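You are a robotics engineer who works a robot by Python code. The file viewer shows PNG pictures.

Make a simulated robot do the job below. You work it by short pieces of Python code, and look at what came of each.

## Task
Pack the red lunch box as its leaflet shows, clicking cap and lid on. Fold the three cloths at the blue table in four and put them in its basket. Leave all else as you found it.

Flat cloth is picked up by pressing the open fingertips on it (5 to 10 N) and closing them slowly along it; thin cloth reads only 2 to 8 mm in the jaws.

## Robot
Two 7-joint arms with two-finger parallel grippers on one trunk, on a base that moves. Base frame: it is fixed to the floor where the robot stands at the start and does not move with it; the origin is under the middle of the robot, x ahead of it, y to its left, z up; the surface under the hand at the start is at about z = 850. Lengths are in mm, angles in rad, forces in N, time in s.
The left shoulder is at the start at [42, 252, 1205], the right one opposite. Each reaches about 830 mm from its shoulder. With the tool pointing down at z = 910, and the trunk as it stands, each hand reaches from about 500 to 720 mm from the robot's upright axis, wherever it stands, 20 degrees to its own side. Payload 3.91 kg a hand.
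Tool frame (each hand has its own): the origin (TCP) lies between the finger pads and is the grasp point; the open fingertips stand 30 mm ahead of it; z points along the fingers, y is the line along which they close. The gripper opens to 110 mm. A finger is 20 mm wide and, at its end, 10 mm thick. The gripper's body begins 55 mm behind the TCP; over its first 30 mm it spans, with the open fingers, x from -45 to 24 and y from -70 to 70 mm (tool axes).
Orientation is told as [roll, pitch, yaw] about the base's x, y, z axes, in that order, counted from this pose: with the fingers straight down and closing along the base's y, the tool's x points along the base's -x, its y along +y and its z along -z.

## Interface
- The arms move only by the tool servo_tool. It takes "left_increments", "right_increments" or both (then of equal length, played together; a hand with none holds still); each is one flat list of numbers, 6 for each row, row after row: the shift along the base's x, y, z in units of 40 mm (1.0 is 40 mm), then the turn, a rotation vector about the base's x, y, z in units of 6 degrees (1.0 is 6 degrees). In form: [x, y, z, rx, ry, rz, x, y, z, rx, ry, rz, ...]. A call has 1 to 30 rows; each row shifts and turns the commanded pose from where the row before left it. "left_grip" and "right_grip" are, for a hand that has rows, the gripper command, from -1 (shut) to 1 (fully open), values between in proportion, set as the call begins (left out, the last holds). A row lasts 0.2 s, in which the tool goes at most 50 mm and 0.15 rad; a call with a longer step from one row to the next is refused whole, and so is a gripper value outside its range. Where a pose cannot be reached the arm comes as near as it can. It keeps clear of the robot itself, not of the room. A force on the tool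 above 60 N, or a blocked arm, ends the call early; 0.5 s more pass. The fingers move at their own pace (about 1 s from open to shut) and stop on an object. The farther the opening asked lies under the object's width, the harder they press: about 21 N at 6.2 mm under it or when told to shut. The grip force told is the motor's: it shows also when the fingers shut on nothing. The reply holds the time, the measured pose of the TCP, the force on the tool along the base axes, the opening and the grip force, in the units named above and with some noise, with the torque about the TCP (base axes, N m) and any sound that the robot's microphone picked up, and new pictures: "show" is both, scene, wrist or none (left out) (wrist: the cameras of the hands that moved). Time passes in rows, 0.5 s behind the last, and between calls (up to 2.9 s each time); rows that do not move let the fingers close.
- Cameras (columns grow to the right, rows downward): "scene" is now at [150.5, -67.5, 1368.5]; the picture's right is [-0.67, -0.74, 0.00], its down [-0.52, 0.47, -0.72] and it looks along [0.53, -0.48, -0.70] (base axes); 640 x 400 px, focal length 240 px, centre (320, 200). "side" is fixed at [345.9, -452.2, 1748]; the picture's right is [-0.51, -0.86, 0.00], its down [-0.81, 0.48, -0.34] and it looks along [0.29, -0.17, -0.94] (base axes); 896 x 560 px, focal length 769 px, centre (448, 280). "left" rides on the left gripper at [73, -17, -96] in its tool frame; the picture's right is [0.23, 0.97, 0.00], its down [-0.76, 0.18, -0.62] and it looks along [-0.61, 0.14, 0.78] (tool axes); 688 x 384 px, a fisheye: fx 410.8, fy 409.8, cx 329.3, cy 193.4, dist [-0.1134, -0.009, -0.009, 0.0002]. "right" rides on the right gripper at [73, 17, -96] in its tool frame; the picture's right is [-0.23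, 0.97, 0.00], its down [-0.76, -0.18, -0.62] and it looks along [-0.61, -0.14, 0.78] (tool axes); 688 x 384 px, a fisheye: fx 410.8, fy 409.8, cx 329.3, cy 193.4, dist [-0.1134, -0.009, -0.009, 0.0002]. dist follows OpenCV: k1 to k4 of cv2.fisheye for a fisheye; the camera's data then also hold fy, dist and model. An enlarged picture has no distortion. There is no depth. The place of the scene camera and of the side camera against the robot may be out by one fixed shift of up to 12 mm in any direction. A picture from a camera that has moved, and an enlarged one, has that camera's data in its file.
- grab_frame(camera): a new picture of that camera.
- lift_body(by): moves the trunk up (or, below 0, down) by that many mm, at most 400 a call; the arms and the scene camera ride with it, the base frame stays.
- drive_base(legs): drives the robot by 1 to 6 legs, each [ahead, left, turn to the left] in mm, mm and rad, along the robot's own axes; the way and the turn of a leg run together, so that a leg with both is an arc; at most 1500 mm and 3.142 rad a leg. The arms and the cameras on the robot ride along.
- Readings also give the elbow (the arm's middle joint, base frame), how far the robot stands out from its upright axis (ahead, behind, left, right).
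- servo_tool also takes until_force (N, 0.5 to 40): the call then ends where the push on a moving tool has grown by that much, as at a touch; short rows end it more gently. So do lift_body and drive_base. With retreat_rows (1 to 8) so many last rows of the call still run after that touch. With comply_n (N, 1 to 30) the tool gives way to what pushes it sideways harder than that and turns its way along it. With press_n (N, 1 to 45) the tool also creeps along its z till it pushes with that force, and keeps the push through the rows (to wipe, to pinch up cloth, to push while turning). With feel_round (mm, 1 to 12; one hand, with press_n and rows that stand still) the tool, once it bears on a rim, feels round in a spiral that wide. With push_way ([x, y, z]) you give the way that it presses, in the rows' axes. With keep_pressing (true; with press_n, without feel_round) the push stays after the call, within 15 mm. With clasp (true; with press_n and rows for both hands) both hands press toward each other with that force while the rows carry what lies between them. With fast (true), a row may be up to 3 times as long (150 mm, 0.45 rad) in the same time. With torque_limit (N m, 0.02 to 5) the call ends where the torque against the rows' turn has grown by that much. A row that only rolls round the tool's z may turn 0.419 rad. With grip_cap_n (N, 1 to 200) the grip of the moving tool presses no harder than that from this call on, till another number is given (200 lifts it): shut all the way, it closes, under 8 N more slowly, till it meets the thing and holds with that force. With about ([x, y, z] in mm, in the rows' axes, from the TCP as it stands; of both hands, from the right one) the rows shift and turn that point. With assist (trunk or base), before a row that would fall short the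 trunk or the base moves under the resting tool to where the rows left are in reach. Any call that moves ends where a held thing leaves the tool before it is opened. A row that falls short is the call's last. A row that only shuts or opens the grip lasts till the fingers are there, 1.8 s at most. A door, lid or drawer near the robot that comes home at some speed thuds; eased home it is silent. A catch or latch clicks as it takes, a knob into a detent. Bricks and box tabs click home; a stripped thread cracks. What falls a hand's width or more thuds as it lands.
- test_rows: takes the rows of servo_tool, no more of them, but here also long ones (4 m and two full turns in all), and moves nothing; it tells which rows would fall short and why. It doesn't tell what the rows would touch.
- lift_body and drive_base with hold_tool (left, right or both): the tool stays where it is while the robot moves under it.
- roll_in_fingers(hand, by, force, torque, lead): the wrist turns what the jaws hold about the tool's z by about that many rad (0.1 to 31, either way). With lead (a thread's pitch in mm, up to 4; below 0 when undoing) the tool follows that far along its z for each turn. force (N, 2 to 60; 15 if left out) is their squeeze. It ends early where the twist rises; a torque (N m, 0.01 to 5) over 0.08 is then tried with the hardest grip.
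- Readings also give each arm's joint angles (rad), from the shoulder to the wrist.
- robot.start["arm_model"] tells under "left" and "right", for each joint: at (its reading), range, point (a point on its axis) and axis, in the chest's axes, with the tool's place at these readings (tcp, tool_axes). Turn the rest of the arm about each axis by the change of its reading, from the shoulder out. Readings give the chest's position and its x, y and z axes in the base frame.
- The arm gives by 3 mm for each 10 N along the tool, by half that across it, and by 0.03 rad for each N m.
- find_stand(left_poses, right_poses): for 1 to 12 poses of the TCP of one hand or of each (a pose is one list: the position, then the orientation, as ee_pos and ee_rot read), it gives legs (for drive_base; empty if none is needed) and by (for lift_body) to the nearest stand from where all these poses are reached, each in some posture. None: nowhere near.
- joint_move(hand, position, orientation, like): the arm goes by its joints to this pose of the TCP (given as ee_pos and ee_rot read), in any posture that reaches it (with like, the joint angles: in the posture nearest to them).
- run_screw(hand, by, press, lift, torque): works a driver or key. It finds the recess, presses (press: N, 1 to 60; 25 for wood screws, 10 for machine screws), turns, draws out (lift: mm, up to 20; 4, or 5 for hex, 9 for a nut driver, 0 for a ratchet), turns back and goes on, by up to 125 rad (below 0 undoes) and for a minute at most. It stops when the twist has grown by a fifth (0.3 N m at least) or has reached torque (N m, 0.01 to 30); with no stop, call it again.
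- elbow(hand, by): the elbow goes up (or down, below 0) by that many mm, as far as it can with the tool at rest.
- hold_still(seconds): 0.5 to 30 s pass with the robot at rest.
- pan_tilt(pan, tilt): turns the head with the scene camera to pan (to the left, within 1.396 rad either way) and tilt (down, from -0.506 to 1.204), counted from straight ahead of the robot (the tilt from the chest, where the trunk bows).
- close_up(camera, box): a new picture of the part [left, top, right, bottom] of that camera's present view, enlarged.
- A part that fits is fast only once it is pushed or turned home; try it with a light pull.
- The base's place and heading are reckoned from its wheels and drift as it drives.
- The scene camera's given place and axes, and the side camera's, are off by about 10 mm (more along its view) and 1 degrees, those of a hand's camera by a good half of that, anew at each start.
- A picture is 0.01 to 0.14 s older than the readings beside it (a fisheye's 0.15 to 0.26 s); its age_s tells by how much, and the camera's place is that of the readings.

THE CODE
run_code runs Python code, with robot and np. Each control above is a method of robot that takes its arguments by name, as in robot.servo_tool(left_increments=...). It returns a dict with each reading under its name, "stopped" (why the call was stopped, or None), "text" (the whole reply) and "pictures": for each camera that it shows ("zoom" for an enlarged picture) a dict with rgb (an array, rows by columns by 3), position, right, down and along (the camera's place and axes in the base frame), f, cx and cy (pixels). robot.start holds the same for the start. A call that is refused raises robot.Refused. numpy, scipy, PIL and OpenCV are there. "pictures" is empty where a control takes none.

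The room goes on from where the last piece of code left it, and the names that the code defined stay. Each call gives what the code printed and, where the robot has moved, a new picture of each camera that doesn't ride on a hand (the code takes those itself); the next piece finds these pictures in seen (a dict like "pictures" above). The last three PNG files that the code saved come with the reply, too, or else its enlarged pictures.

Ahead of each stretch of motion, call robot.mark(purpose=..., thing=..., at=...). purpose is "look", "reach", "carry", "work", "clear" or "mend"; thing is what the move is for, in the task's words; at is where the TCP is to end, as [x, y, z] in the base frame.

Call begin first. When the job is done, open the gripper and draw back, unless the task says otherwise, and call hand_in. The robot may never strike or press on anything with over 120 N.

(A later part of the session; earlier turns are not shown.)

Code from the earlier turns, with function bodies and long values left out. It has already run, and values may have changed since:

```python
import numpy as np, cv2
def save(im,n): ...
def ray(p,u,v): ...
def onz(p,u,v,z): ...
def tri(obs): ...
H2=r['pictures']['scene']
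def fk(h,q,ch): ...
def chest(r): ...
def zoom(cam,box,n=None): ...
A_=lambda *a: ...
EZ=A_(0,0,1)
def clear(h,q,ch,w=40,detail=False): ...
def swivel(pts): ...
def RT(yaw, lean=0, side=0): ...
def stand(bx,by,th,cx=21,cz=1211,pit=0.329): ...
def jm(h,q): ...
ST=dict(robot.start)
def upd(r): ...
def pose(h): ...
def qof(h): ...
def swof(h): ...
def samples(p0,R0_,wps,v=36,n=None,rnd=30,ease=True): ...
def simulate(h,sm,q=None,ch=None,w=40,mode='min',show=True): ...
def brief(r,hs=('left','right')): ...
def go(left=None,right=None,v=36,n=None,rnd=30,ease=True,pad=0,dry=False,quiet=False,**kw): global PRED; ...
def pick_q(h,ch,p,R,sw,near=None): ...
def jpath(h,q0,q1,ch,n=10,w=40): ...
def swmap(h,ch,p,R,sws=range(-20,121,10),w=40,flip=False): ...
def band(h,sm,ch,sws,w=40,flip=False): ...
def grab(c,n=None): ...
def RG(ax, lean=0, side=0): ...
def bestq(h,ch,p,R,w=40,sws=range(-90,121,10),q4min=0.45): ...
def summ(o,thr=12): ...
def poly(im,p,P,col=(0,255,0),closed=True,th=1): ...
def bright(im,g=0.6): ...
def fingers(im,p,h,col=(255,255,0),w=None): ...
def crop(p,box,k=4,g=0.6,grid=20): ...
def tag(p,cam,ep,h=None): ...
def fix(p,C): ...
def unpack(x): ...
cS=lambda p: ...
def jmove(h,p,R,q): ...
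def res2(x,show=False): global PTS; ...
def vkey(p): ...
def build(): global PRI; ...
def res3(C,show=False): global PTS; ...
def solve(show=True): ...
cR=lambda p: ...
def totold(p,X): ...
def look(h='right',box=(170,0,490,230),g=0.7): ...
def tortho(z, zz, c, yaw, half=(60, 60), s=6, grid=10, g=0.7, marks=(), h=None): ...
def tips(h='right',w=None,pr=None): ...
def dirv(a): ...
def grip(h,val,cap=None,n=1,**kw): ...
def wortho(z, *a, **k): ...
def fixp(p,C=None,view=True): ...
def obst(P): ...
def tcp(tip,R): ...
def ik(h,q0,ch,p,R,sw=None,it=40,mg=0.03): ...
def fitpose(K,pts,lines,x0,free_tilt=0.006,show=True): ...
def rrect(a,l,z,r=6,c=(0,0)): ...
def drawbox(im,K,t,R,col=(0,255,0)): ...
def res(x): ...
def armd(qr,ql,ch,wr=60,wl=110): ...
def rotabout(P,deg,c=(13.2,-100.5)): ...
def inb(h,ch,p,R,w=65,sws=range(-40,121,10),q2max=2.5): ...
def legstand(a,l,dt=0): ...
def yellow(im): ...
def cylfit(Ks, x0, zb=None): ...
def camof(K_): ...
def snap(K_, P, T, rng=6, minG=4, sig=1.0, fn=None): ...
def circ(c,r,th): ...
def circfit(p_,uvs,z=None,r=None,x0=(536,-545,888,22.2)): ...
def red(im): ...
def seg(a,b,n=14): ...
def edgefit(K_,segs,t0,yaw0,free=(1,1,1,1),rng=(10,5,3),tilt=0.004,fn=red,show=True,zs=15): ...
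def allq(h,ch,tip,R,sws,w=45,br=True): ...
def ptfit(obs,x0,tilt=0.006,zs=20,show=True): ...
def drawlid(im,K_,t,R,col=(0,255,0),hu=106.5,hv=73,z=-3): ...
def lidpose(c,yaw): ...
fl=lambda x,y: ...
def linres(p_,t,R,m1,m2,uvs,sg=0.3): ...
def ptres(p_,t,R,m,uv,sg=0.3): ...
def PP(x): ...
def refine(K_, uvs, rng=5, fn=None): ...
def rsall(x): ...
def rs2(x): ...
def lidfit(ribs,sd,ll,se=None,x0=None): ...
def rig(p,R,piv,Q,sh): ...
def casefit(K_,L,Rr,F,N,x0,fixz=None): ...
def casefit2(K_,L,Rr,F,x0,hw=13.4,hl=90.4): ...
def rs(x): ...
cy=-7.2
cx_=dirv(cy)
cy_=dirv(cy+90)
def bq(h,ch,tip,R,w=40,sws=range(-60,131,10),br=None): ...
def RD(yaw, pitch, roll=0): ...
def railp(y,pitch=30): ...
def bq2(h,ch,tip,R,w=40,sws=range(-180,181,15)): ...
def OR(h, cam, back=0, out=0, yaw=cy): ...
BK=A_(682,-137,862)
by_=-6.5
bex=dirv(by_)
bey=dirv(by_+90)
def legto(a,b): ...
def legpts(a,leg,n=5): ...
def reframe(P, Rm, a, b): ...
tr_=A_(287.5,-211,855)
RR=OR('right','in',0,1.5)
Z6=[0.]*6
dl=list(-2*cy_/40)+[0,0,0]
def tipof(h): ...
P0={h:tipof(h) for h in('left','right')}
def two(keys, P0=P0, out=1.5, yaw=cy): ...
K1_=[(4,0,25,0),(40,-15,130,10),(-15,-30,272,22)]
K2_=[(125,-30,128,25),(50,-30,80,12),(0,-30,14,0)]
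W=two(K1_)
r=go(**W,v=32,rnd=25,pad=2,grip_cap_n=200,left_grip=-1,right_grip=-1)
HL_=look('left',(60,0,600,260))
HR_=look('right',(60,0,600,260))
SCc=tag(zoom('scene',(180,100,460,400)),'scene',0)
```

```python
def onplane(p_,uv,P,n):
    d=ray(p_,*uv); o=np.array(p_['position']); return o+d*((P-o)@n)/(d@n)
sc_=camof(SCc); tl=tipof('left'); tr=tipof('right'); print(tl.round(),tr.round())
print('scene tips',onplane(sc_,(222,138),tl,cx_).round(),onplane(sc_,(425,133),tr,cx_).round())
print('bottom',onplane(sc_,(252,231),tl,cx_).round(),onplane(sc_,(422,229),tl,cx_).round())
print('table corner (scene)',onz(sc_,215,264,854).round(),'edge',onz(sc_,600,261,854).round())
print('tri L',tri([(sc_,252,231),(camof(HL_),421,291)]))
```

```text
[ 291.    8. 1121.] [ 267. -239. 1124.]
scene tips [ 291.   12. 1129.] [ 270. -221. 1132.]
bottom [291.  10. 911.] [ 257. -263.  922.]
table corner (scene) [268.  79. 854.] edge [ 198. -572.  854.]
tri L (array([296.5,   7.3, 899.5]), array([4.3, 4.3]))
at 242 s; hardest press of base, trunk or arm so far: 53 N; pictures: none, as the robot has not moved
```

```python
W=two([(-2,-30,232,23),(128,-30,108,25)])
r=go(**W,v=24,rnd=20,pad=1)
HL_=look('left',(60,0,600,260)); HR_=look('right',(60,0,600,260)); save(np.hstack([bright(HL_['rgb'],0.8),bright(HR_['rgb'],0.8)]),'b.png')
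SCc=tag(zoom('scene',(200,160,440,320)),'scene',0); save(bright(SCc['rgb'],0.9),'a.png')
```

```text
t 245.6 stopped: None
  left [420.7, -7.0, 987.5] [-24.7   1.4  82.1] w 2.3 gf 7.5 F [0.1, -1.5, -0.2] T [0.04, 0.02, 0.01] sw 95 [ 1.74  0.55 -1.5   1.76 -2.1   1.4  -0.35] {'cab': 25}
  right [398.0, -255.0, 991.0] [ 24.9   1.3 -96.7] w 1.6 gf 20.7 F [-0.2, 1.7, 0.4] T [-0.05, 0.01, -0.04] sw 91 [ 1.81  0.58 -1.58  1.76 -2.06  1.35 -0.33] {'leaf': 33}
  * left joints allow a turn about the tool's z of : [2.793, -4.014]
  * right joints allow a turn about the tool's z of : [4.014, -2.793]
  * hardest press of base, trunk or arm so far : 53 N
  * stops so far : 2
at 246 s; hardest press of base, trunk or arm so far: 53 N; pictures: scene, side, b.png, a.png
```

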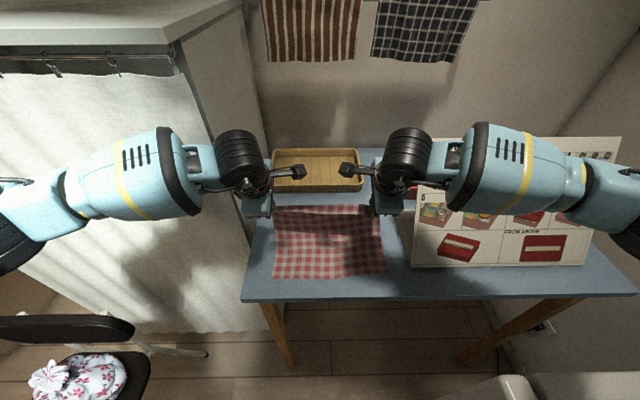

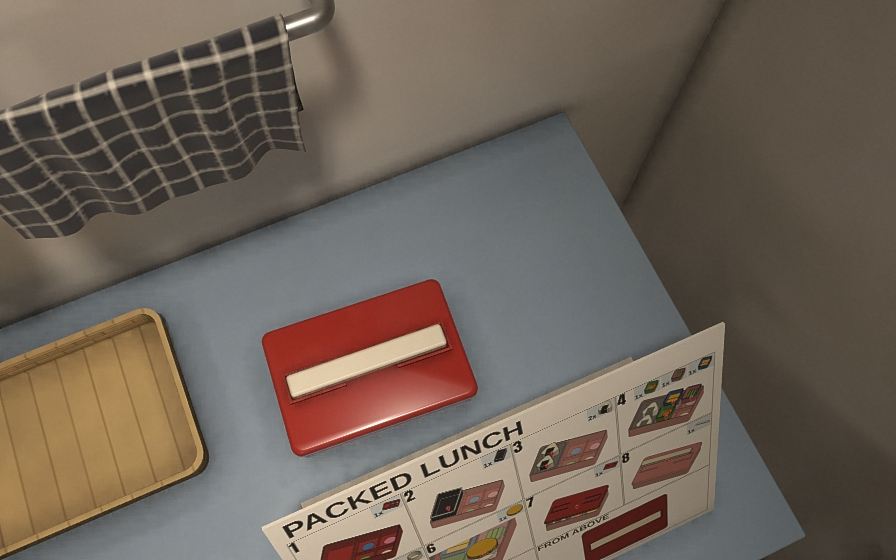

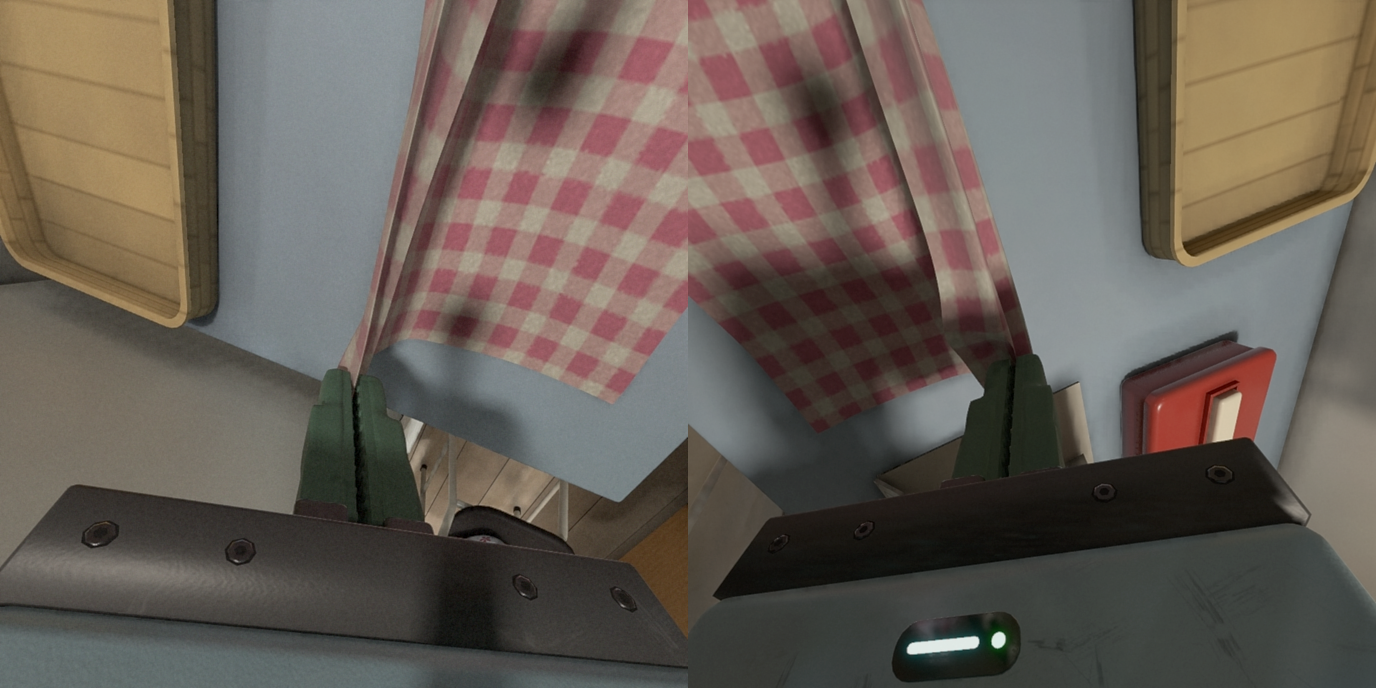

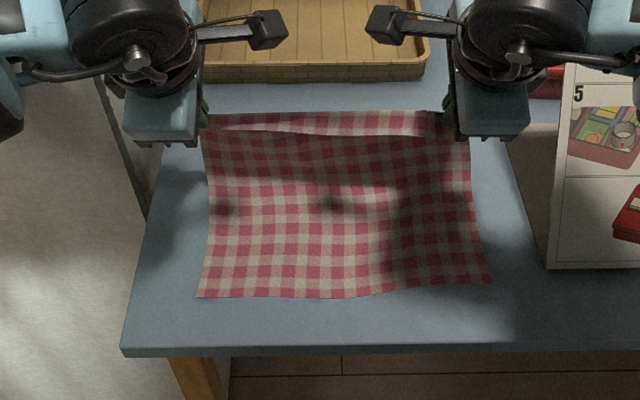

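```python
cl_=onz(camof(HL_),613,405,853.5); cr_=onz(camof(HR_),130,433,856); print(cl_.round(),cr_.round(),np.linalg.norm(cl_-cr_))
print('scene',onz(camof(SCc),197,297,854).round(),onz(camof(SCc),493,282,854).round())
for h,c in(('left',cl_),('right',cr_)): print(h,((c-P0[h])@cx_).round(1),((c-P0[h])@cy_).round(1))
```

```text
[300.   6. 854.] [ 285. -274.  856.] 280.8451651601807
scene [307.  15. 854.] [ 290. -272.  854.]
left -5.3 -30.8
right 6.8 -63.7
at 246 s; hardest press of base, trunk or arm so far: 53 N; pictures: none, as the robot has not moved
```

```python
W=two([(88,-40,72,14),(33,-46,22,3),(33,-46,8,0)])
for h,d in(('left',-6),('right',6)):
    W[h]=[(p+d*f*cx_,R) for (p,R),f in zip(W[h],(0.5,1,1))]
for h in W:
    qs=simulate(h,samples(*pose(h),W[h],n=8,rnd=15),show=False); print(h,[int(clear(h,q,chest(ST),10)) for q in qs])
r=go(**W,v=22,rnd=15,pad=1)
HL_=look('left',(120,0,540,260)); HR_=look('right',(120,0,540,260)); save(np.hstack([bright(HL_['rgb'],0.8),bright(HR_['rgb'],0.8)]),'b.png')
SCc=tag(zoom('scene',(220,200,420,320)),'scene',0); save(bright(SCc['rgb'],0.8),'a.png')
```

```text
left [28, 34, 42, 49, 57, 65, 67, 65]
right [30, 26, 22, 19, 17, 15, 12, 10]
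t 247.8 stopped: None
  left [330.0, -12.0, 892.7] [-0.2  1.5 82.7] w 2.3 gf 7.3 F [0.5, -1.1, 4.8] T [-0.05, -0.02, 0.01] sw 97 [ 1.59  0.49 -1.55  1.71 -1.84  1.47 -0.36] {'cab': 66}
  right [318.9, -261.2, 893.6] [  0.    1.3 -96.9] w 1.6 gf 20.9 F [-0.1, 1.9, 0.4] T [0.01, -0.02, 0.0] sw 91 [ 1.67  0.59 -1.63  1.7  -1.78  1.39 -0.44] {'leaf': 11}
  * left joints allow a turn about the tool's z of : [2.618, -3.665]
  * right joints allow a turn about the tool's z of : [3.491, -2.443]
  * hardest press of base, trunk or arm so far : 53 N
  * stops so far : 2
at 248 s; hardest press of base, trunk or arm so far: 53 N; pictures: scene, side, b.png, a.png
```

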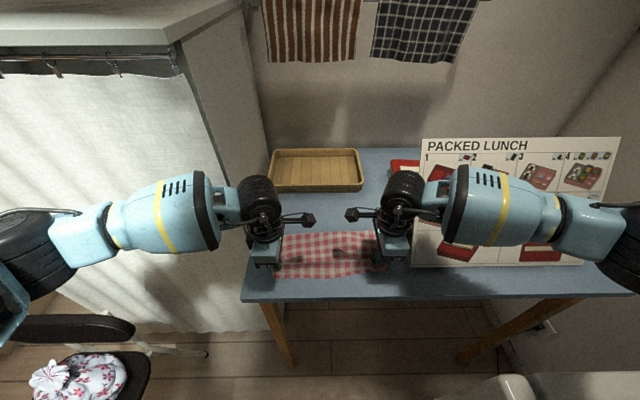

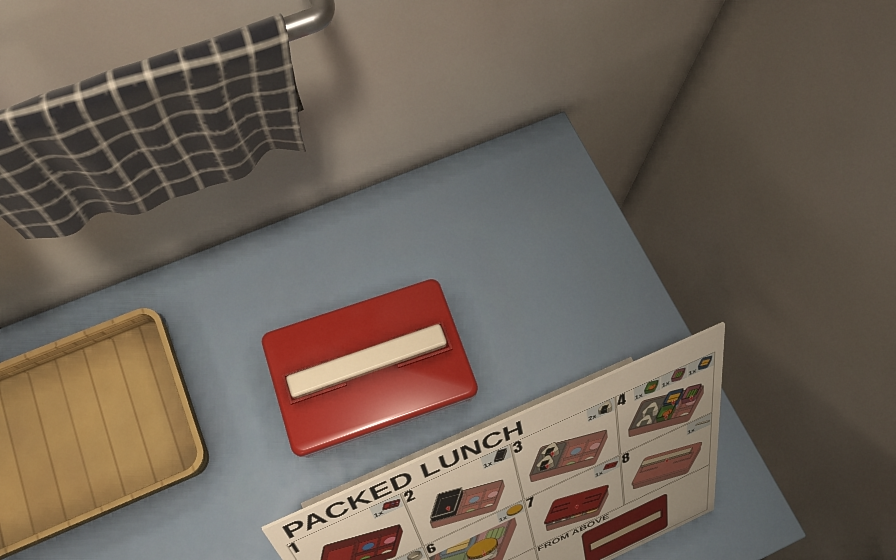

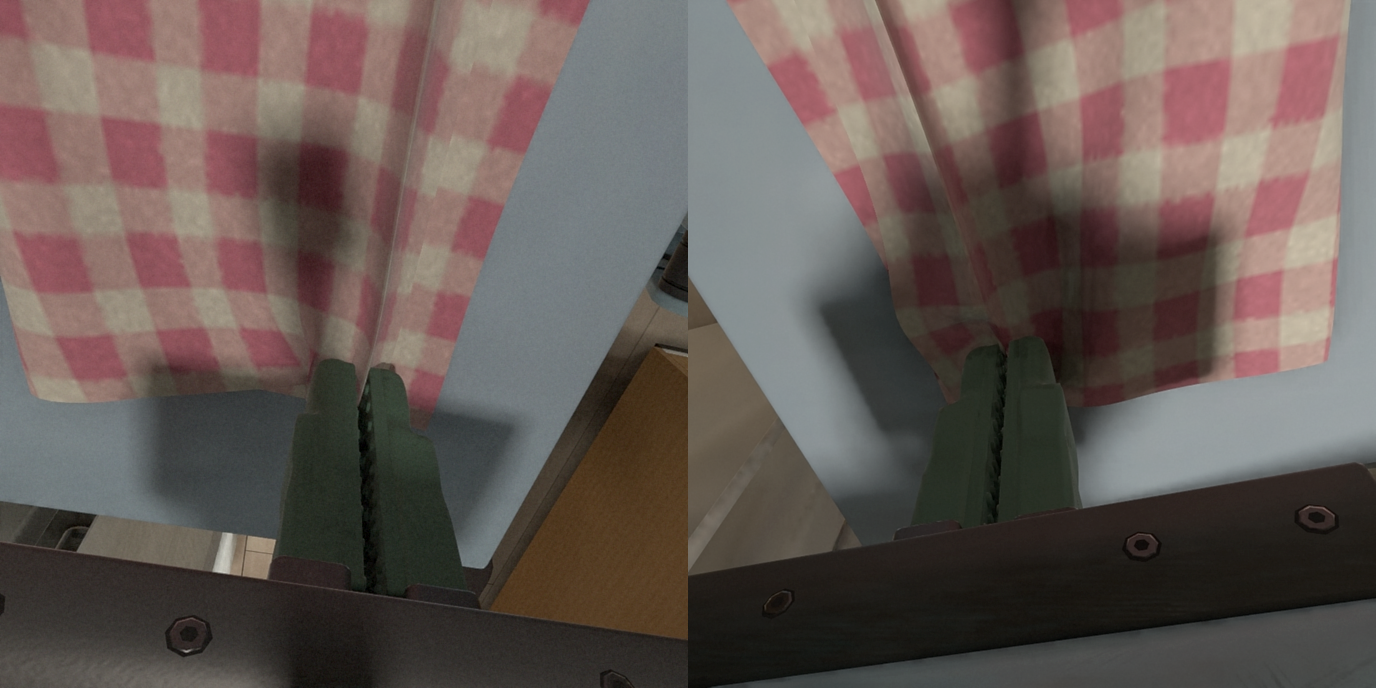

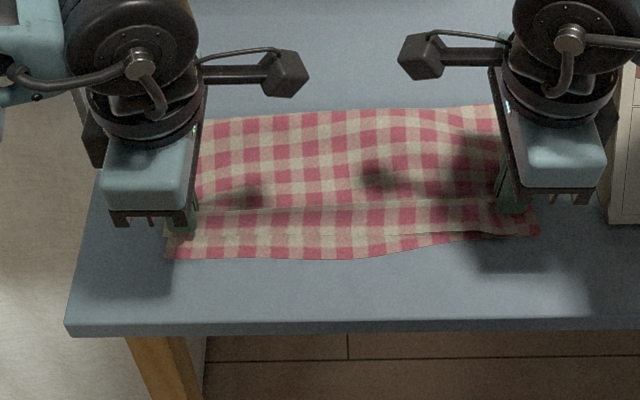

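```python
r=upd(robot.servo_tool(left_increments=Z6*2,right_increments=Z6*2,press_n=4)); brief(r)
r=upd(robot.servo_tool(left_increments=Z6*3,right_increments=Z6*3,press_n=3.5,left_grip=42/55-1,right_grip=42/55-1)); brief(r)
HL_=look('left',(120,0,540,260)); HR_=look('right',(120,0,540,260)); save(np.hstack([bright(HL_['rgb'],0.8),bright(HR_['rgb'],0.8)]),'b.png')
SCc=tag(zoom('scene',(220,200,420,320)),'scene',0); save(bright(SCc['rgb'],0.8),'a.png')
```

```text
t 248.8 stopped: None
  left [330.0, -11.8, 893.0] [-0.1  1.5 82.6] w 2.3 gf 7.6 F [0.4, -1.2, 3.5] T [-0.04, -0.01, 0.0] sw 97 [ 1.6   0.5  -1.55  1.72 -1.84  1.47 -0.36] {'cab': 66}
  right [319.3, -261.0, 890.4] [  0.1   1.3 -96.9] w 1.6 gf 21.2 F [-0.2, 2.1, 0.5] T [0.01, -0.03, 0.0] sw 91 [ 1.66  0.59 -1.63  1.69 -1.78  1.39 -0.44] {'leaf': 11}
  * left_mean force : [0.46, -1.1, 4.54]
  * right_mean force : [-0.01, 1.9, 0.39]
  * left joints allow a turn about the tool's z of : [2.618, -3.665]
  * right joints allow a turn about the tool's z of : [3.491, -2.443]
  * hardest press of base, trunk or arm so far : 53 N
  * stops so far : 2
t 250.2 stopped: None
  left [330.4, -11.3, 889.4] [-0.1  1.5 82.6] w 42.3 gf 0.0 F [0.2, -0.8, 0.1] T [0.1, 0.02, 0.0] sw 96 [ 1.59  0.5  -1.55  1.71 -1.85  1.46 -0.36] {'cab': 65}
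  right [319.7, -261.7, 887.6] [  0.1   1.3 -96.9] w 41.6 gf 0.1 F [0.1, 0.3, 0.1] T [-0.05, 0.01, 0.0] sw 90 [ 1.66  0.59 -1.63  1.69 -1.78  1.38 -0.44] {'leaf': 10}
  * left_mean force : [0.07, -0.46, 0.19]
  * right_mean force : [0.08, 0.26, -0.17]
  * left joints allow a turn about the tool's z of : [2.618, -3.665]
  * right joints allow a turn about the tool's z of : [3.491, -2.443]
  * hardest press of base, trunk or arm so far : 53 N
  * stops so far : 2
at 250 s; hardest press of base, trunk or arm so far: 53 N; pictures: scene, side, b.png, a.png
```

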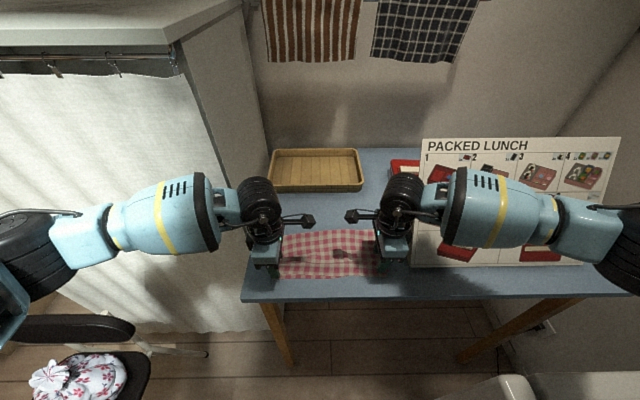

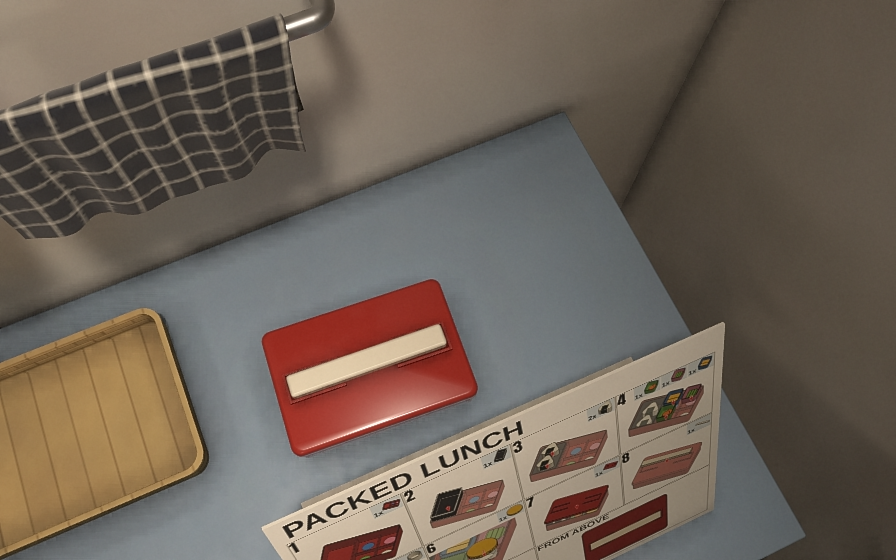

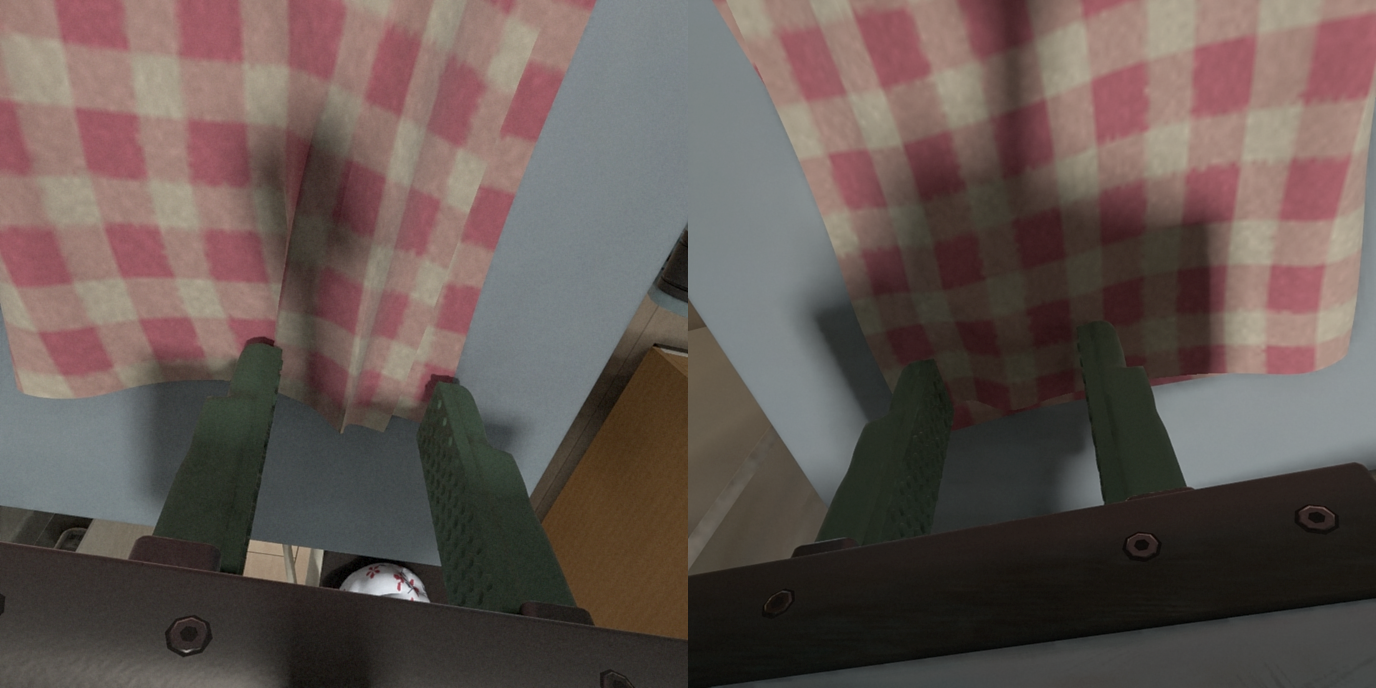

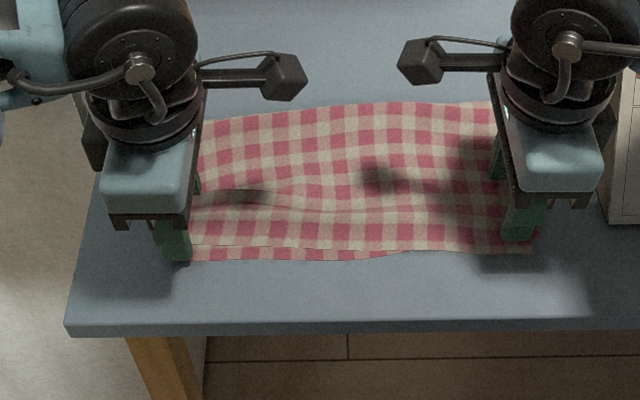

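```python
def here(): x,y,t=ST['robot x, y, heading']; return (x,y,np.degrees(t))
def chk(W,n=None,ch=None,v=40,rnd=25,show=False,w=42):
    ch=chest(ST) if ch is None else ch; Q={}
    if n is None: n=max(len(samples(*pose(h),w_,v,None,rnd)) for h,w_ in W.items())
    for h in W:
        sm=samples(*pose(h),W[h],v,n,rnd); Q[h]=simulate(h,sm,ch=ch,w=w,show=show)
        err=max(np.linalg.norm(fk(h,q,ch)[0]-s_[0]) for q,s_ in zip(Q[h],sm))
        ds=[clear(h,q,ch,w,True) for q in Q[h]]; mn={}
        for d in ds:
            for k,x in d.items(): mn[k]=min(mn.get(k,99),x)
        print(h,'n',n,'err %.0f'%err,'min',mn,'jm %.2f'%min(jm(h,q) for q in Q[h]),'end',Q[h][-1].round(2),'sw %.0f'%abs(np.degrees(swivel(fk(h,Q[h][-1],ch)[2]))))
    ql=Q.get('left',[qof('left')]*n); qr_=Q.get('right',[qof('right')]*n); print('  arms',int(min(armd(a,b,ch,w,w) for a,b in zip(qr_,ql))))
    return Q
AB=(5,45,-6.5); A0=here()
Rs=RT(cy,3); hv_=tcp(A_(362,-28,925),Rs)
pr_,Rr_=reframe(hv_,Rs,AB,A0)
Rpk=OR('left','in',15,0); pl_p,Rl_p=reframe(A_(315,215,1070),Rpk,AB,A0); print(pr_,pl_p)
W=dict(left=[(pose('left')[0]+A_(0,0,40),pose('left')[1]),(pl_p,Rl_p)],right=[(pose('right')[0]+A_(-6,8,40),pose('right')[1]),(pr_,Rr_)])
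Q=chk(W)
for s_ in legpts(A0,legto(A0,AB),3):
    c_2=stand(*s_); print(np.round(s_),clear('right',Q['right'][-1],c_2,40,True),clear('left',Q['left'][-1],c_2,40,True))
chB=stand(*AB)
def bk_keys(l_,keys): 
    return [(tcp(BK+s_*bex+l_*bey+z_*EZ,OR('right','out',bk,0,by_)),OR('right','out',bk,0,by_)) for s_,z_,bk in keys]
for l_ in(-68,68):
    sm=samples(tcp(A_(362,-28,857),Rs),Rs,[(tcp(A_(375,-70,1000),RT(20,3)),RT(20,3))]+bk_keys(l_,[(-170,260,15),(-68,235,28),(62,115,42),(0,70,28),(-35,10,15)]),v=48,rnd=25)
    print(l_); simulate('right',sm,q=Q['right'][-1],ch=chB,w=10)
```

```text
[ 214.46249948 -132.82206335  954.95888604] [ 167.94104984  109.7766994  1070.        ]
left n 15 err 39 min {'cab': 65} jm 0.03 end [ 1.59  0.81 -0.99  2.48 -1.62  1.98 -0.01] sw 110
right n 15 err 0 min {'leaf': 16} jm 0.47 end [ 1.82  0.35 -1.69  2.04 -1.75  1.48 -1.43] sw 89
  arms 26
[-93. -26.  -6.] {} {}
[-44.  10.  -6.] {} {}
[ 5. 45. -6.] {'cab': 56} {'cab': 57}
-68
0 [362. -34. 909.] ok sw 88 [ 1.75  0.36 -1.76  2.01 -1.85  1.42 -1.52] {'leaf': 74, 'cab': 60}
1 [366. -48. 953.] ok sw 87 [ 1.84  0.42 -1.7   2.06 -1.75  1.45 -1.69] {'cab': 69}
2 [371. -61. 997.] ok sw 87 [ 1.92  0.47 -1.65  2.08 -1.64  1.49 -1.87] {'cab': 79}
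3 [ 378.  -75. 1033.] ok sw 86 [ 1.98  0.51 -1.6   2.08 -1.56  1.53 -2.07] {}
4 [ 395.  -90. 1051.] ok sw 86 [ 2.02  0.53 -1.59  2.05 -1.54  1.56 -2.28] {}
5 [ 412. -106. 1067.] ok sw 86 [ 2.04  0.56 -1.57  2.01 -1.54  1.58 -2.49] {}
6 [ 429. -121. 1084.] ok sw 86 [ 2.07  0.58 -1.56  1.97 -1.54  1.6  -2.71] {}
7 [ 446. -137. 1100.] ok sw 87 [ 2.09  0.61 -1.55  1.93 -1.54  1.62 -2.92] {}
8 [ 462. -152. 1117.] FAIL sw 101 [ 1.85  0.85 -1.24  1.94 -1.63  1.77 -2.97] {'leaf': 73}
9 [ 479. -168. 1133.] FAIL sw 101 [ 1.85  1.04 -1.24  1.99 -1.61  1.71 -2.97] {'leaf': 15}
10 [ 499. -182. 1147.] FAIL sw 83 [ 2.38  1.03 -1.84  2.03 -1.53  1.45 -2.97] {'leaf': 27}
11 [ 538. -189. 1139.] FAIL sw 31 [ 2.94  0.31 -2.54  2.12 -1.53  0.73 -2.97] {}
12 [ 582. -194. 1126.] FAIL sw 35 [ 2.71  0.32 -2.54  1.9  -1.8   0.67 -2.97] {'leaf': 79}
13 [ 617. -198. 1099.] FAIL sw 36 [ 2.61  0.3  -2.54  1.78 -1.9   0.65 -2.97] {'leaf': 74}
14 [ 650. -202. 1066.] FAIL sw 37 [ 2.49  0.29 -2.54  1.65 -1.99  0.61 -2.97] {'self': 77}
15 [ 682. -205. 1033.] FAIL sw 37 [ 2.37  0.26 -2.54  1.49 -2.07  0.56 -2.97] {'self': 72}
16 [ 707. -208. 1001.] FAIL sw 37 [ 2.26  0.23 -2.54  1.35 -2.12  0.51 -2.97] {'leaf': 68, 'self': 67}
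17 [ 682. -205.  975.] FAIL sw 38 [ 2.26  0.25 -2.54  1.43 -2.08  0.54 -2.97] {'leaf': 60, 'self': 69}
18 [ 653. -202.  944.] FAIL sw 38 [ 2.24  0.26 -2.54  1.52 -2.02  0.56 -2.97] {'leaf': 55, 'self': 70}
19 [ 639. -200.  915.] FAIL sw 39 [ 2.2   0.26 -2.54  1.54 -1.99  0.57 -2.97] {'leaf': 50, 'table': 67, 'self': 70}
20 [ 632. -200.  901.] FAIL sw 39 [ 2.18  0.26 -2.54  1.55 -1.98  0.57 -2.97] {'leaf': 48, 'table': 56, 'self': 70}
68
0 [362. -34. 909.] ok sw 88 [ 1.75  0.36 -1.76  2.01 -1.85  1.42 -1.52] {'leaf': 74, 'cab': 60}
1 [366. -48. 953.] ok sw 87 [ 1.84  0.42 -1.7   2.06 -1.75  1.45 -1.69] {'cab': 69}
2 [371. -61. 997.] ok sw 87 [ 1.92  0.47 -1.65  2.08 -1.64  1.49 -1.87] {'cab': 79}
3 [ 379.  -69. 1033.] ok sw 86 [ 1.98  0.49 -1.6   2.07 -1.56  1.53 -2.06] {}
4 [ 397.  -67. 1051.] ok sw 86 [ 2.01  0.46 -1.58  2.01 -1.54  1.56 -2.25] {'cab': 76}
5 [ 416.  -64. 1067.] ok sw 86 [ 2.04  0.43 -1.57  1.94 -1.54  1.58 -2.44] {'cab': 68}
6 [ 435.  -61. 1084.] ok sw 85 [ 2.07  0.41 -1.56  1.87 -1.54  1.6  -2.63] {'cab': 62}
7 [ 454.  -58. 1100.] ok sw 85 [ 2.09  0.38 -1.55  1.8  -1.54  1.61 -2.82] {'cab': 57}
8 [ 473.  -55. 1117.] FAIL sw 103 [ 1.87  0.38 -1.24  1.74 -1.73  1.86 -2.97] {'cab': 78}
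9 [ 492.  -52. 1133.] FAIL sw 103 [ 1.88  0.61 -1.24  1.75 -1.68  1.81 -2.97] {}
10 [ 514.  -50. 1147.] FAIL sw 102 [ 1.88  0.78 -1.24  1.78 -1.66  1.75 -2.97] {}
11 [ 553.  -54. 1139.] FAIL sw 78 [ 2.44  0.8  -1.84  1.77 -1.7   1.46 -2.97] {}
12 [ 597.  -59. 1126.] FAIL sw 48 [ 2.73  0.38 -2.24  1.63 -1.72  0.96 -2.97] {}
13 [ 633.  -63. 1099.] FAIL sw 24 [ 2.61 -0.04 -2.54  1.6  -1.62  0.58 -2.97] {'cab': 60, 'self': 41}
14 [ 665.  -67. 1066.] FAIL sw 26 [ 2.49 -0.05 -2.54  1.47 -1.72  0.59 -2.97] {'cab': 60, 'self': 35}
15 [ 698.  -70. 1033.] FAIL sw 29 [ 2.35 -0.06 -2.54  1.32 -1.82  0.58 -2.97] {'cab': 62, 'self': 30}
16 [ 722.  -73. 1001.] FAIL sw 31 [ 2.24 -0.07 -2.54  1.19 -1.89  0.57 -2.97] {'cab': 63, 'self': 27}
17 [698. -70. 975.] FAIL sw 32 [ 2.24 -0.06 -2.54  1.27 -1.84  0.57 -2.97] {'cab': 63, 'self': 29}
18 [669. -67. 944.] FAIL sw 32 [ 2.23 -0.05 -2.54  1.35 -1.78  0.58 -2.97] {'cab': 62, 'self': 30}
19 [654. -65. 915.] FAIL sw 33 [ 2.19 -0.04 -2.54  1.38 -1.75  0.57 -2.97] {'cab': 62, 'table': 72, 'self': 31}
20 [647. -65. 901.] FAIL sw 34 [ 2.17 -0.04 -2.54  1.39 -1.73  0.57 -2.97] {'cab': 62, 'table': 62, 'self': 31}
at 250 s; hardest press of base, trunk or arm so far: 53 N; pictures: none, as the robot has not moved
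```

```python
LN=12
Rs=RT(cy+180,-LN); hv_=tcp(A_(362,-28,925),Rs)
pr_,Rr_=reframe(hv_,Rs,AB,A0)
Rpk=OR('left','in',8,0); pl_p,Rl_p=reframe(A_(345,255,1010),Rpk,AB,A0); print(pr_,pl_p)
W=dict(left=[(pose('left')[0]+A_(0,6,40),pose('left')[1]),(pl_p,Rl_p)],right=[(pose('right')[0]+A_(-8,10,40),pose('right')[1]),(pr_,Rr_)])
Q=chk(W)
for s_ in legpts(A0,legto(A0,AB),3):
    c_2=stand(*s_); print(np.round(s_),clear('right',Q['right'][-1],c_2,40,True),clear('left',Q['left'][-1],c_2,40,True),int(armd(Q['right'][-1],Q['left'][-1],c_2,40,40)))
def bk_keys(l_,keys,ln=LN): 
    return [(tcp(BK+s_*bex+l_*bey+z_*EZ,OR('right','in',bk,ln,by_)),OR('right','in',bk,ln,by_)) for s_,z_,bk in keys]
for l_ in(-68,55):
    sm=samples(tcp(A_(362,-28,857),Rs),Rs,[(tcp(A_(375,-90,1000),RT(-170,-LN)),RT(-170,-LN))]+bk_keys(l_,[(-170,260,15),(-68,235,28),(62,115,42),(0,70,28),(-35,10,15)]),v=48,rnd=25)
    print(l_); simulate('right',sm,q=Q['right'][-1],ch=chB,w=10)
```

```text
[ 209.82947507 -132.25769369  954.34442802] [ 197.76289781  149.90969559 1010.        ]
left n 15 err 13 min {'cab': 63} jm 0.03 end [ 1.11  0.94 -0.72  2.48 -1.84  1.98 -0.31] sw 116
right n 15 err 0 min {'leaf': 17} jm 0.29 end [ 1.61  0.35 -1.52  2.14 -2.03  1.71  1.75] sw 102
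  arms 38
[-93. -26.  -6.] {} {} 121
[-44.  10.  -6.] {} {} 121
[ 5. 45. -6.] {'leaf': 63} {'cab': 51} 121
-68
0 [358. -37. 908.] ok sw 101 [ 1.55  0.39 -1.6   2.12 -2.14  1.63  1.68] {'leaf': 64}
1 [362. -56. 950.] ok sw 99 [ 1.63  0.46 -1.53  2.18 -2.03  1.64  1.57] {'leaf': 72}
2 [366. -75. 993.] ok sw 98 [ 1.7   0.53 -1.46  2.23 -1.91  1.66  1.45] {}
3 [ 372.  -92. 1030.] ok sw 98 [ 1.77  0.59 -1.4   2.23 -1.8   1.67  1.3 ] {}
4 [ 386. -105. 1046.] ok sw 97 [ 1.8   0.63 -1.38  2.21 -1.77  1.65  1.08] {}
5 [ 402. -117. 1060.] ok sw 97 [ 1.83  0.66 -1.36  2.17 -1.75  1.63  0.86] {}
6 [ 417. -129. 1075.] ok sw 97 [ 1.86  0.69 -1.35  2.13 -1.72  1.62  0.64] {}
7 [ 433. -140. 1089.] ok sw 98 [ 1.88  0.71 -1.33  2.08 -1.7   1.6   0.41] {}
8 [ 448. -152. 1104.] ok sw 98 [ 1.9   0.73 -1.31  2.03 -1.67  1.59  0.19] {}
9 [ 463. -164. 1118.] ok sw 99 [ 1.91  0.75 -1.29  1.96 -1.64  1.58 -0.04] {}
10 [ 479. -176. 1133.] ok sw 100 [ 1.93  0.75 -1.28  1.89 -1.61  1.58 -0.27] {}
11 [ 495. -188. 1146.] ok sw 101 [ 1.95  0.75 -1.26  1.81 -1.59  1.58 -0.49] {}
12 [ 532. -195. 1140.] ok sw 101 [ 1.93  0.72 -1.28  1.72 -1.67  1.51 -0.62] {}
13 [ 577. -200. 1127.] ok sw 101 [ 1.9   0.68 -1.3   1.62 -1.79  1.4  -0.69] {}
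14 [ 614. -204. 1101.] ok sw 100 [ 1.85  0.65 -1.32  1.53 -1.88  1.28 -0.74] {'leaf': 62}
15 [ 647. -208. 1068.] ok sw 100 [ 1.79  0.6  -1.34  1.43 -1.96  1.15 -0.79] {'leaf': 30, 'dark': 72, 'brown': 66}
16 [ 680. -211. 1035.] ok sw 100 [ 1.74  0.55 -1.36  1.29 -2.03  1.02 -0.84] {'leaf': 0, 'dark': 66, 'brown': 58}
17 [ 707. -215. 1002.] ok sw 100 [ 1.69  0.48 -1.37  1.15 -2.06  0.9  -0.9 ] {'leaf': -18, 'brown': 72}
18 [ 683. -212.  975.] ok sw 100 [ 1.66  0.5  -1.38  1.18 -2.    0.97 -0.9 ] {'leaf': -26}
19 [ 653. -208.  944.] ok sw 99 [ 1.64  0.5  -1.39  1.19 -1.91  1.07 -0.91] {'leaf': -31}
20 [ 638. -207.  914.] ok sw 99 [ 1.61  0.48 -1.4   1.13 -1.84  1.12 -0.96] {'leaf': -33}
21 [ 631. -206.  900.] ok sw 99 [ 1.6   0.46 -1.4   1.1  -1.81  1.14 -0.98] {'leaf': -35}
55
0 [358. -37. 908.] ok sw 101 [ 1.55  0.39 -1.6   2.12 -2.14  1.63  1.68] {'leaf': 64}
1 [362. -56. 950.] ok sw 99 [ 1.63  0.46 -1.53  2.18 -2.03  1.64  1.57] {'leaf': 72}
2 [366. -75. 993.] ok sw 98 [ 1.7   0.53 -1.46  2.23 -1.91  1.66  1.45] {}
3 [ 372.  -89. 1030.] ok sw 98 [ 1.77  0.58 -1.4   2.23 -1.81  1.67  1.3 ] {}
4 [ 388.  -88. 1046.] ok sw 97 [ 1.81  0.57 -1.39  2.18 -1.78  1.66  1.11] {}
5 [ 405.  -85. 1060.] ok sw 97 [ 1.84  0.56 -1.37  2.13 -1.76  1.64  0.92] {}
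6 [ 422.  -83. 1075.] ok sw 97 [ 1.87  0.55 -1.36  2.07 -1.74  1.63  0.72] {}
7 [ 439.  -80. 1089.] ok sw 97 [ 1.89  0.53 -1.35  2.01 -1.73  1.62  0.52] {'cab': 78}
8 [ 456.  -77. 1104.] ok sw 97 [ 1.92  0.51 -1.34  1.94 -1.71  1.6   0.31] {'cab': 67}
9 [ 473.  -74. 1118.] ok sw 98 [ 1.94  0.49 -1.33  1.86 -1.69  1.59  0.11] {'cab': 57}
10 [ 490.  -72. 1133.] ok sw 98 [ 1.96  0.47 -1.32  1.78 -1.67  1.58 -0.1 ] {'cab': 50}
11 [ 509.  -69. 1146.] ok sw 98 [ 1.98  0.44 -1.31  1.7  -1.65  1.58 -0.31] {'cab': 44}
12 [ 546.  -72. 1140.] ok sw 98 [ 1.97  0.42 -1.33  1.61 -1.74  1.51 -0.43] {'cab': 43}
13 [ 591.  -78. 1127.] ok sw 98 [ 1.94  0.39 -1.36  1.51 -1.85  1.41 -0.51] {'cab': 43}
14 [ 628.  -82. 1101.] ok sw 98 [ 1.9   0.36 -1.39  1.41 -1.95  1.29 -0.56] {'cab': 43}
15 [ 661.  -86. 1068.] ok sw 97 [ 1.84  0.32 -1.42  1.3  -2.03  1.17 -0.61] {'leaf': 65, 'cab': 43, 'brown': 66, 'self': 77}
16 [ 694.  -89. 1035.] ok sw 97 [ 1.79  0.27 -1.45  1.16 -2.1   1.04 -0.66] {'leaf': 51, 'cab': 43, 'brown': 58, 'self': 71}
17 [ 721.  -92. 1002.] ok sw 97 [ 1.74  0.21 -1.46  1.   -2.14  0.91 -0.72] {'leaf': 48, 'cab': 43, 'brown': 72, 'self': 64}
18 [697. -90. 975.] ok sw 98 [ 1.71  0.22 -1.46  1.04 -2.07  0.98 -0.73] {'leaf': 43, 'cab': 43, 'self': 66}
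19 [667. -86. 944.] ok sw 99 [ 1.68  0.23 -1.46  1.05 -1.97  1.07 -0.75] {'leaf': 40, 'cab': 43, 'self': 67}
20 [652. -85. 914.] ok sw 100 [ 1.64  0.2  -1.45  0.98 -1.89  1.12 -0.8 ] {'leaf': 41, 'cab': 43, 'self': 64}
21 [645. -84. 900.] ok sw 100 [ 1.63  0.18 -1.45  0.94 -1.86  1.14 -0.83] {'leaf': 43, 'cab': 43, 'self': 62}
at 250 s; hardest press of base, trunk or arm so far: 53 N; pictures: none, as the robot has not moved
```

```python
SCd=tag(grab('scene'),'scene',0); sd_=camof(SCd)
for z in(600,700,800,900): print(z,onz(sd_,135,326,z).round(),onz(sd_,100,315,z).round(),onz(sd_,0,316,z).round())
print('leg foot',onz(sd_,206,353,0).round())
H2c=camof(H2); print([onz(H2c,225,365,z).round() for z in(450,700,800)])
for pk_,bk in[((345,255,960),0),((350,235,950),0),((340,270,950),-5),((350,250,930),0)]:
    Rpk=OR('left','in',bk,0); pl_p,Rl_p=reframe(A_(*pk_),Rpk,AB,A0)
    W=dict(left=[(pose('left')[0]+A_(0,6,45),pose('left')[1]),(pl_p,Rl_p)],right=[(pose('right')[0]+A_(-8,10,40),pose('right')[1]),(pr_,Rr_)])
    Q=chk(W); print('   at AB',clear('left',Q['left'][-1],chB,40,True))
```

```text
600 [332. 464. 600.] [379. 587. 600.] [412. 898. 600.]
700 [294. 396. 700.] [335. 504. 700.] [363. 776. 700.]
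800 [255. 329. 800.] [290. 422. 800.] [315. 654. 800.]
900 [216. 262. 900.] [245. 339. 900.] [266. 532. 900.]
leg foot [392. 460.   0.]
[array([357., 584., 450.]), array([306., 447., 700.]), array([285., 393., 800.])]
left n 15 err 0 min {'cab': 63} jm 0.08 end [ 1.63  1.11 -1.5   2.43 -1.77  1.55 -0.26] sw 92
right n 15 err 0 min {'leaf': 17} jm 0.29 end [ 1.61  0.35 -1.52  2.14 -2.03  1.71  1.75] sw 102
  arms 37
   at AB {'cab': 54}
left n 15 err 0 min {'cab': 63} jm 0.12 end [ 1.62  1.03 -1.52  2.4  -1.8   1.55 -0.21] sw 93
right n 15 err 0 min {'leaf': 17} jm 0.29 end [ 1.61  0.35 -1.52  2.14 -2.03  1.71  1.75] sw 102
  arms 36
   at AB {'cab': 47}
left n 15 err 0 min {'cab': 63} jm 0.12 end [ 1.61  1.14 -1.51  2.39 -1.71  1.55 -0.33] sw 91
right n 15 err 0 min {'leaf': 17} jm 0.29 end [ 1.61  0.35 -1.52  2.14 -2.03  1.71  1.75] sw 102
  arms 37
   at AB {'cab': 54}
left n 15 err 0 min {'cab': 63} jm 0.12 end [ 1.58  1.08 -1.55  2.39 -1.86  1.5  -0.26] sw 91
right n 15 err 0 min {'leaf': 17} jm 0.29 end [ 1.61  0.35 -1.52  2.14 -2.03  1.71  1.75] sw 102
  arms 37
   at AB {'cab': 49}
at 250 s; hardest press of base, trunk or arm so far: 53 N; pictures: none, as the robot has not moved
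```

```python
Rpk=OR('left','in',0,0); pl_p,Rl_p=reframe(A_(348,245,958),Rpk,AB,A0)
W=dict(left=[(pose('left')[0]+A_(0,4,45),pose('left')[1]),(pl_p,Rl_p)],right=[(pose('right')[0]+A_(-6,8,42),pose('right')[1]),(pr_,Rr_)])
robot.mark(purpose='clear',thing='pink checked cloth',at=[float(x) for x in pr_])
r=go(**W,v=40,rnd=20)
robot.mark(purpose='reach',thing='pink checked cloth',at=[357.,-28.,887.])
r=upd(robot.drive_base(legs=[legto(here(),AB)])); brief(r); print(here())
HR_=look('right',(60,0,600,260)); save(bright(HR_['rgb'],0.8),'b.png')
SCc=tag(zoom('scene',(250,180,560,400)),'scene',0); save(bright(SCc['rgb'],0.8),'a.png')
```

```text
t 253.5 stopped: None
  left [200.1, 140.2, 957.0] [-0.1  0.1 83.1] w 42.3 gf 0.1 F [0.1, -0.5, -0.1] T [0.07, 0.01, 0.0] sw 93 [ 1.61  1.07 -1.48  2.42 -1.78  1.56 -0.23] {}
  right [209.9, -131.9, 953.6] [  0.   12.1 172.9] w 41.6 gf 0.0 F [0.1, 0.6, 0.1] T [-0.08, 0.01, -0.02] sw 102 [ 1.61  0.35 -1.51  2.14 -2.04  1.72  1.75] {}
  * left joints allow a turn about the tool's z of : [2.793, -3.142]
  * right joints allow a turn about the tool's z of : [1.396, -4.887]
  * hardest press of base, trunk or arm so far : 53 N
  * stops so far : 2
t 255.1 stopped: None
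  left [351.1, 248.4, 956.2] [ 0.1  0.2 82.9] w 42.3 gf 0.0 F [0.5, -0.1, -0.2] T [0.01, 0.05, -0.01] sw 93 [ 1.61  1.07 -1.48  2.42 -1.78  1.57 -0.23] {'cab': 46}
  right [359.6, -23.9, 953.1] [  0.2  12.  172.8] w 41.6 gf 0.0 F [0.2, 0.9, 0.1] T [-0.11, 0.0, -0.03] sw 102 [ 1.61  0.35 -1.51  2.14 -2.04  1.72  1.75] {'leaf': 63}
  * hardest press of base, trunk or arm so far : 53 N
  * stops so far : 2
(6.1, 48.7, np.float64(-6.7609019825437136))
at 255 s; hardest press of base, trunk or arm so far: 53 N; pictures: scene, side, b.png, a.png
```

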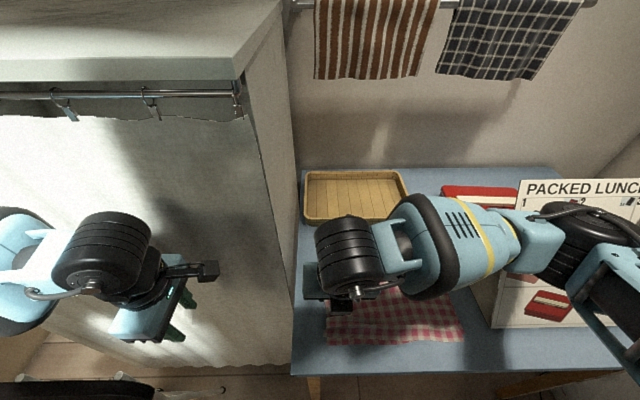

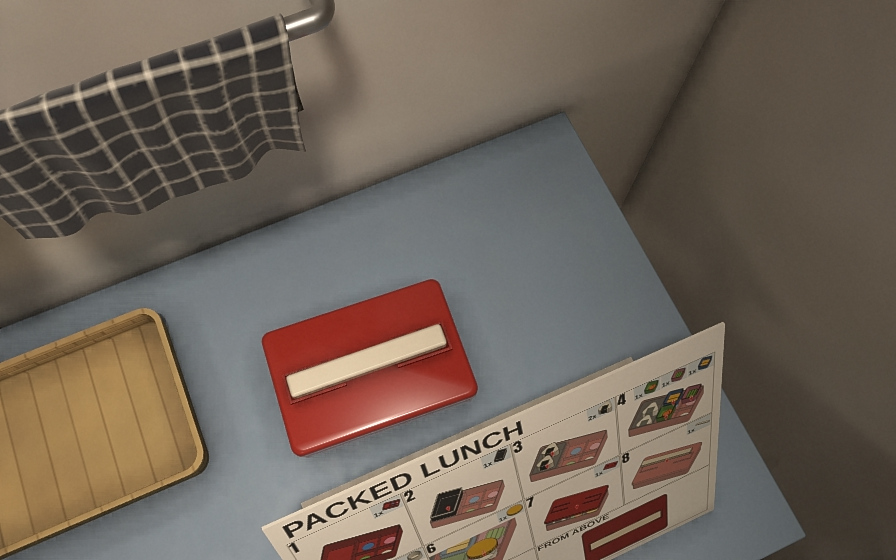

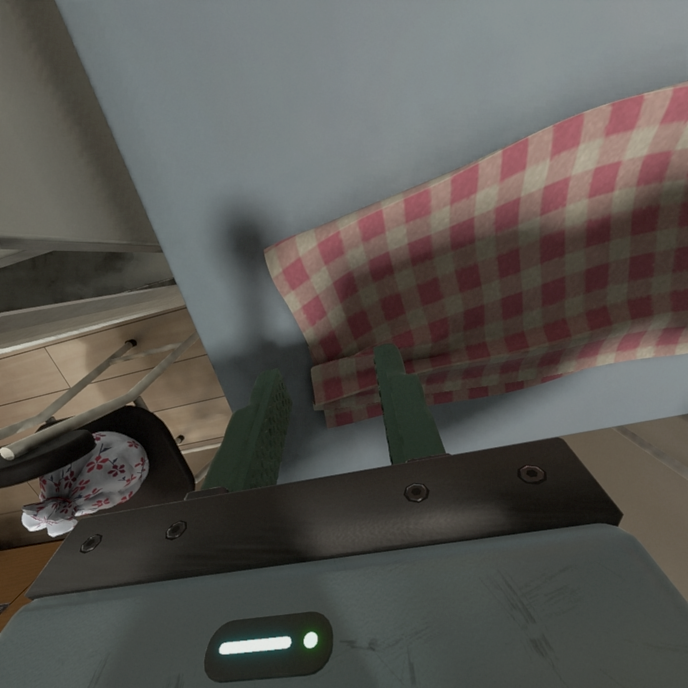

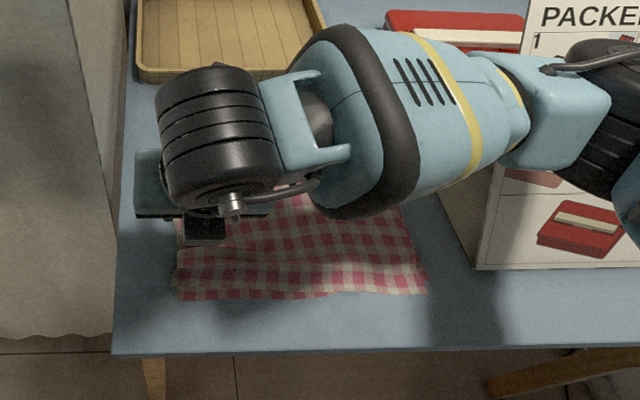

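```python
save(tortho(HR_,857,(365,-100),cy,half=(100,150),s=3,marks=tips()),'a.png')
HRz=look('right',(230,0,450,200)); save(bright(HRz['rgb'],0.65),'b.png')
```

```text
at 255 s; hardest press of base, trunk or arm so far: 53 N; pictures: a.png, b.png
```

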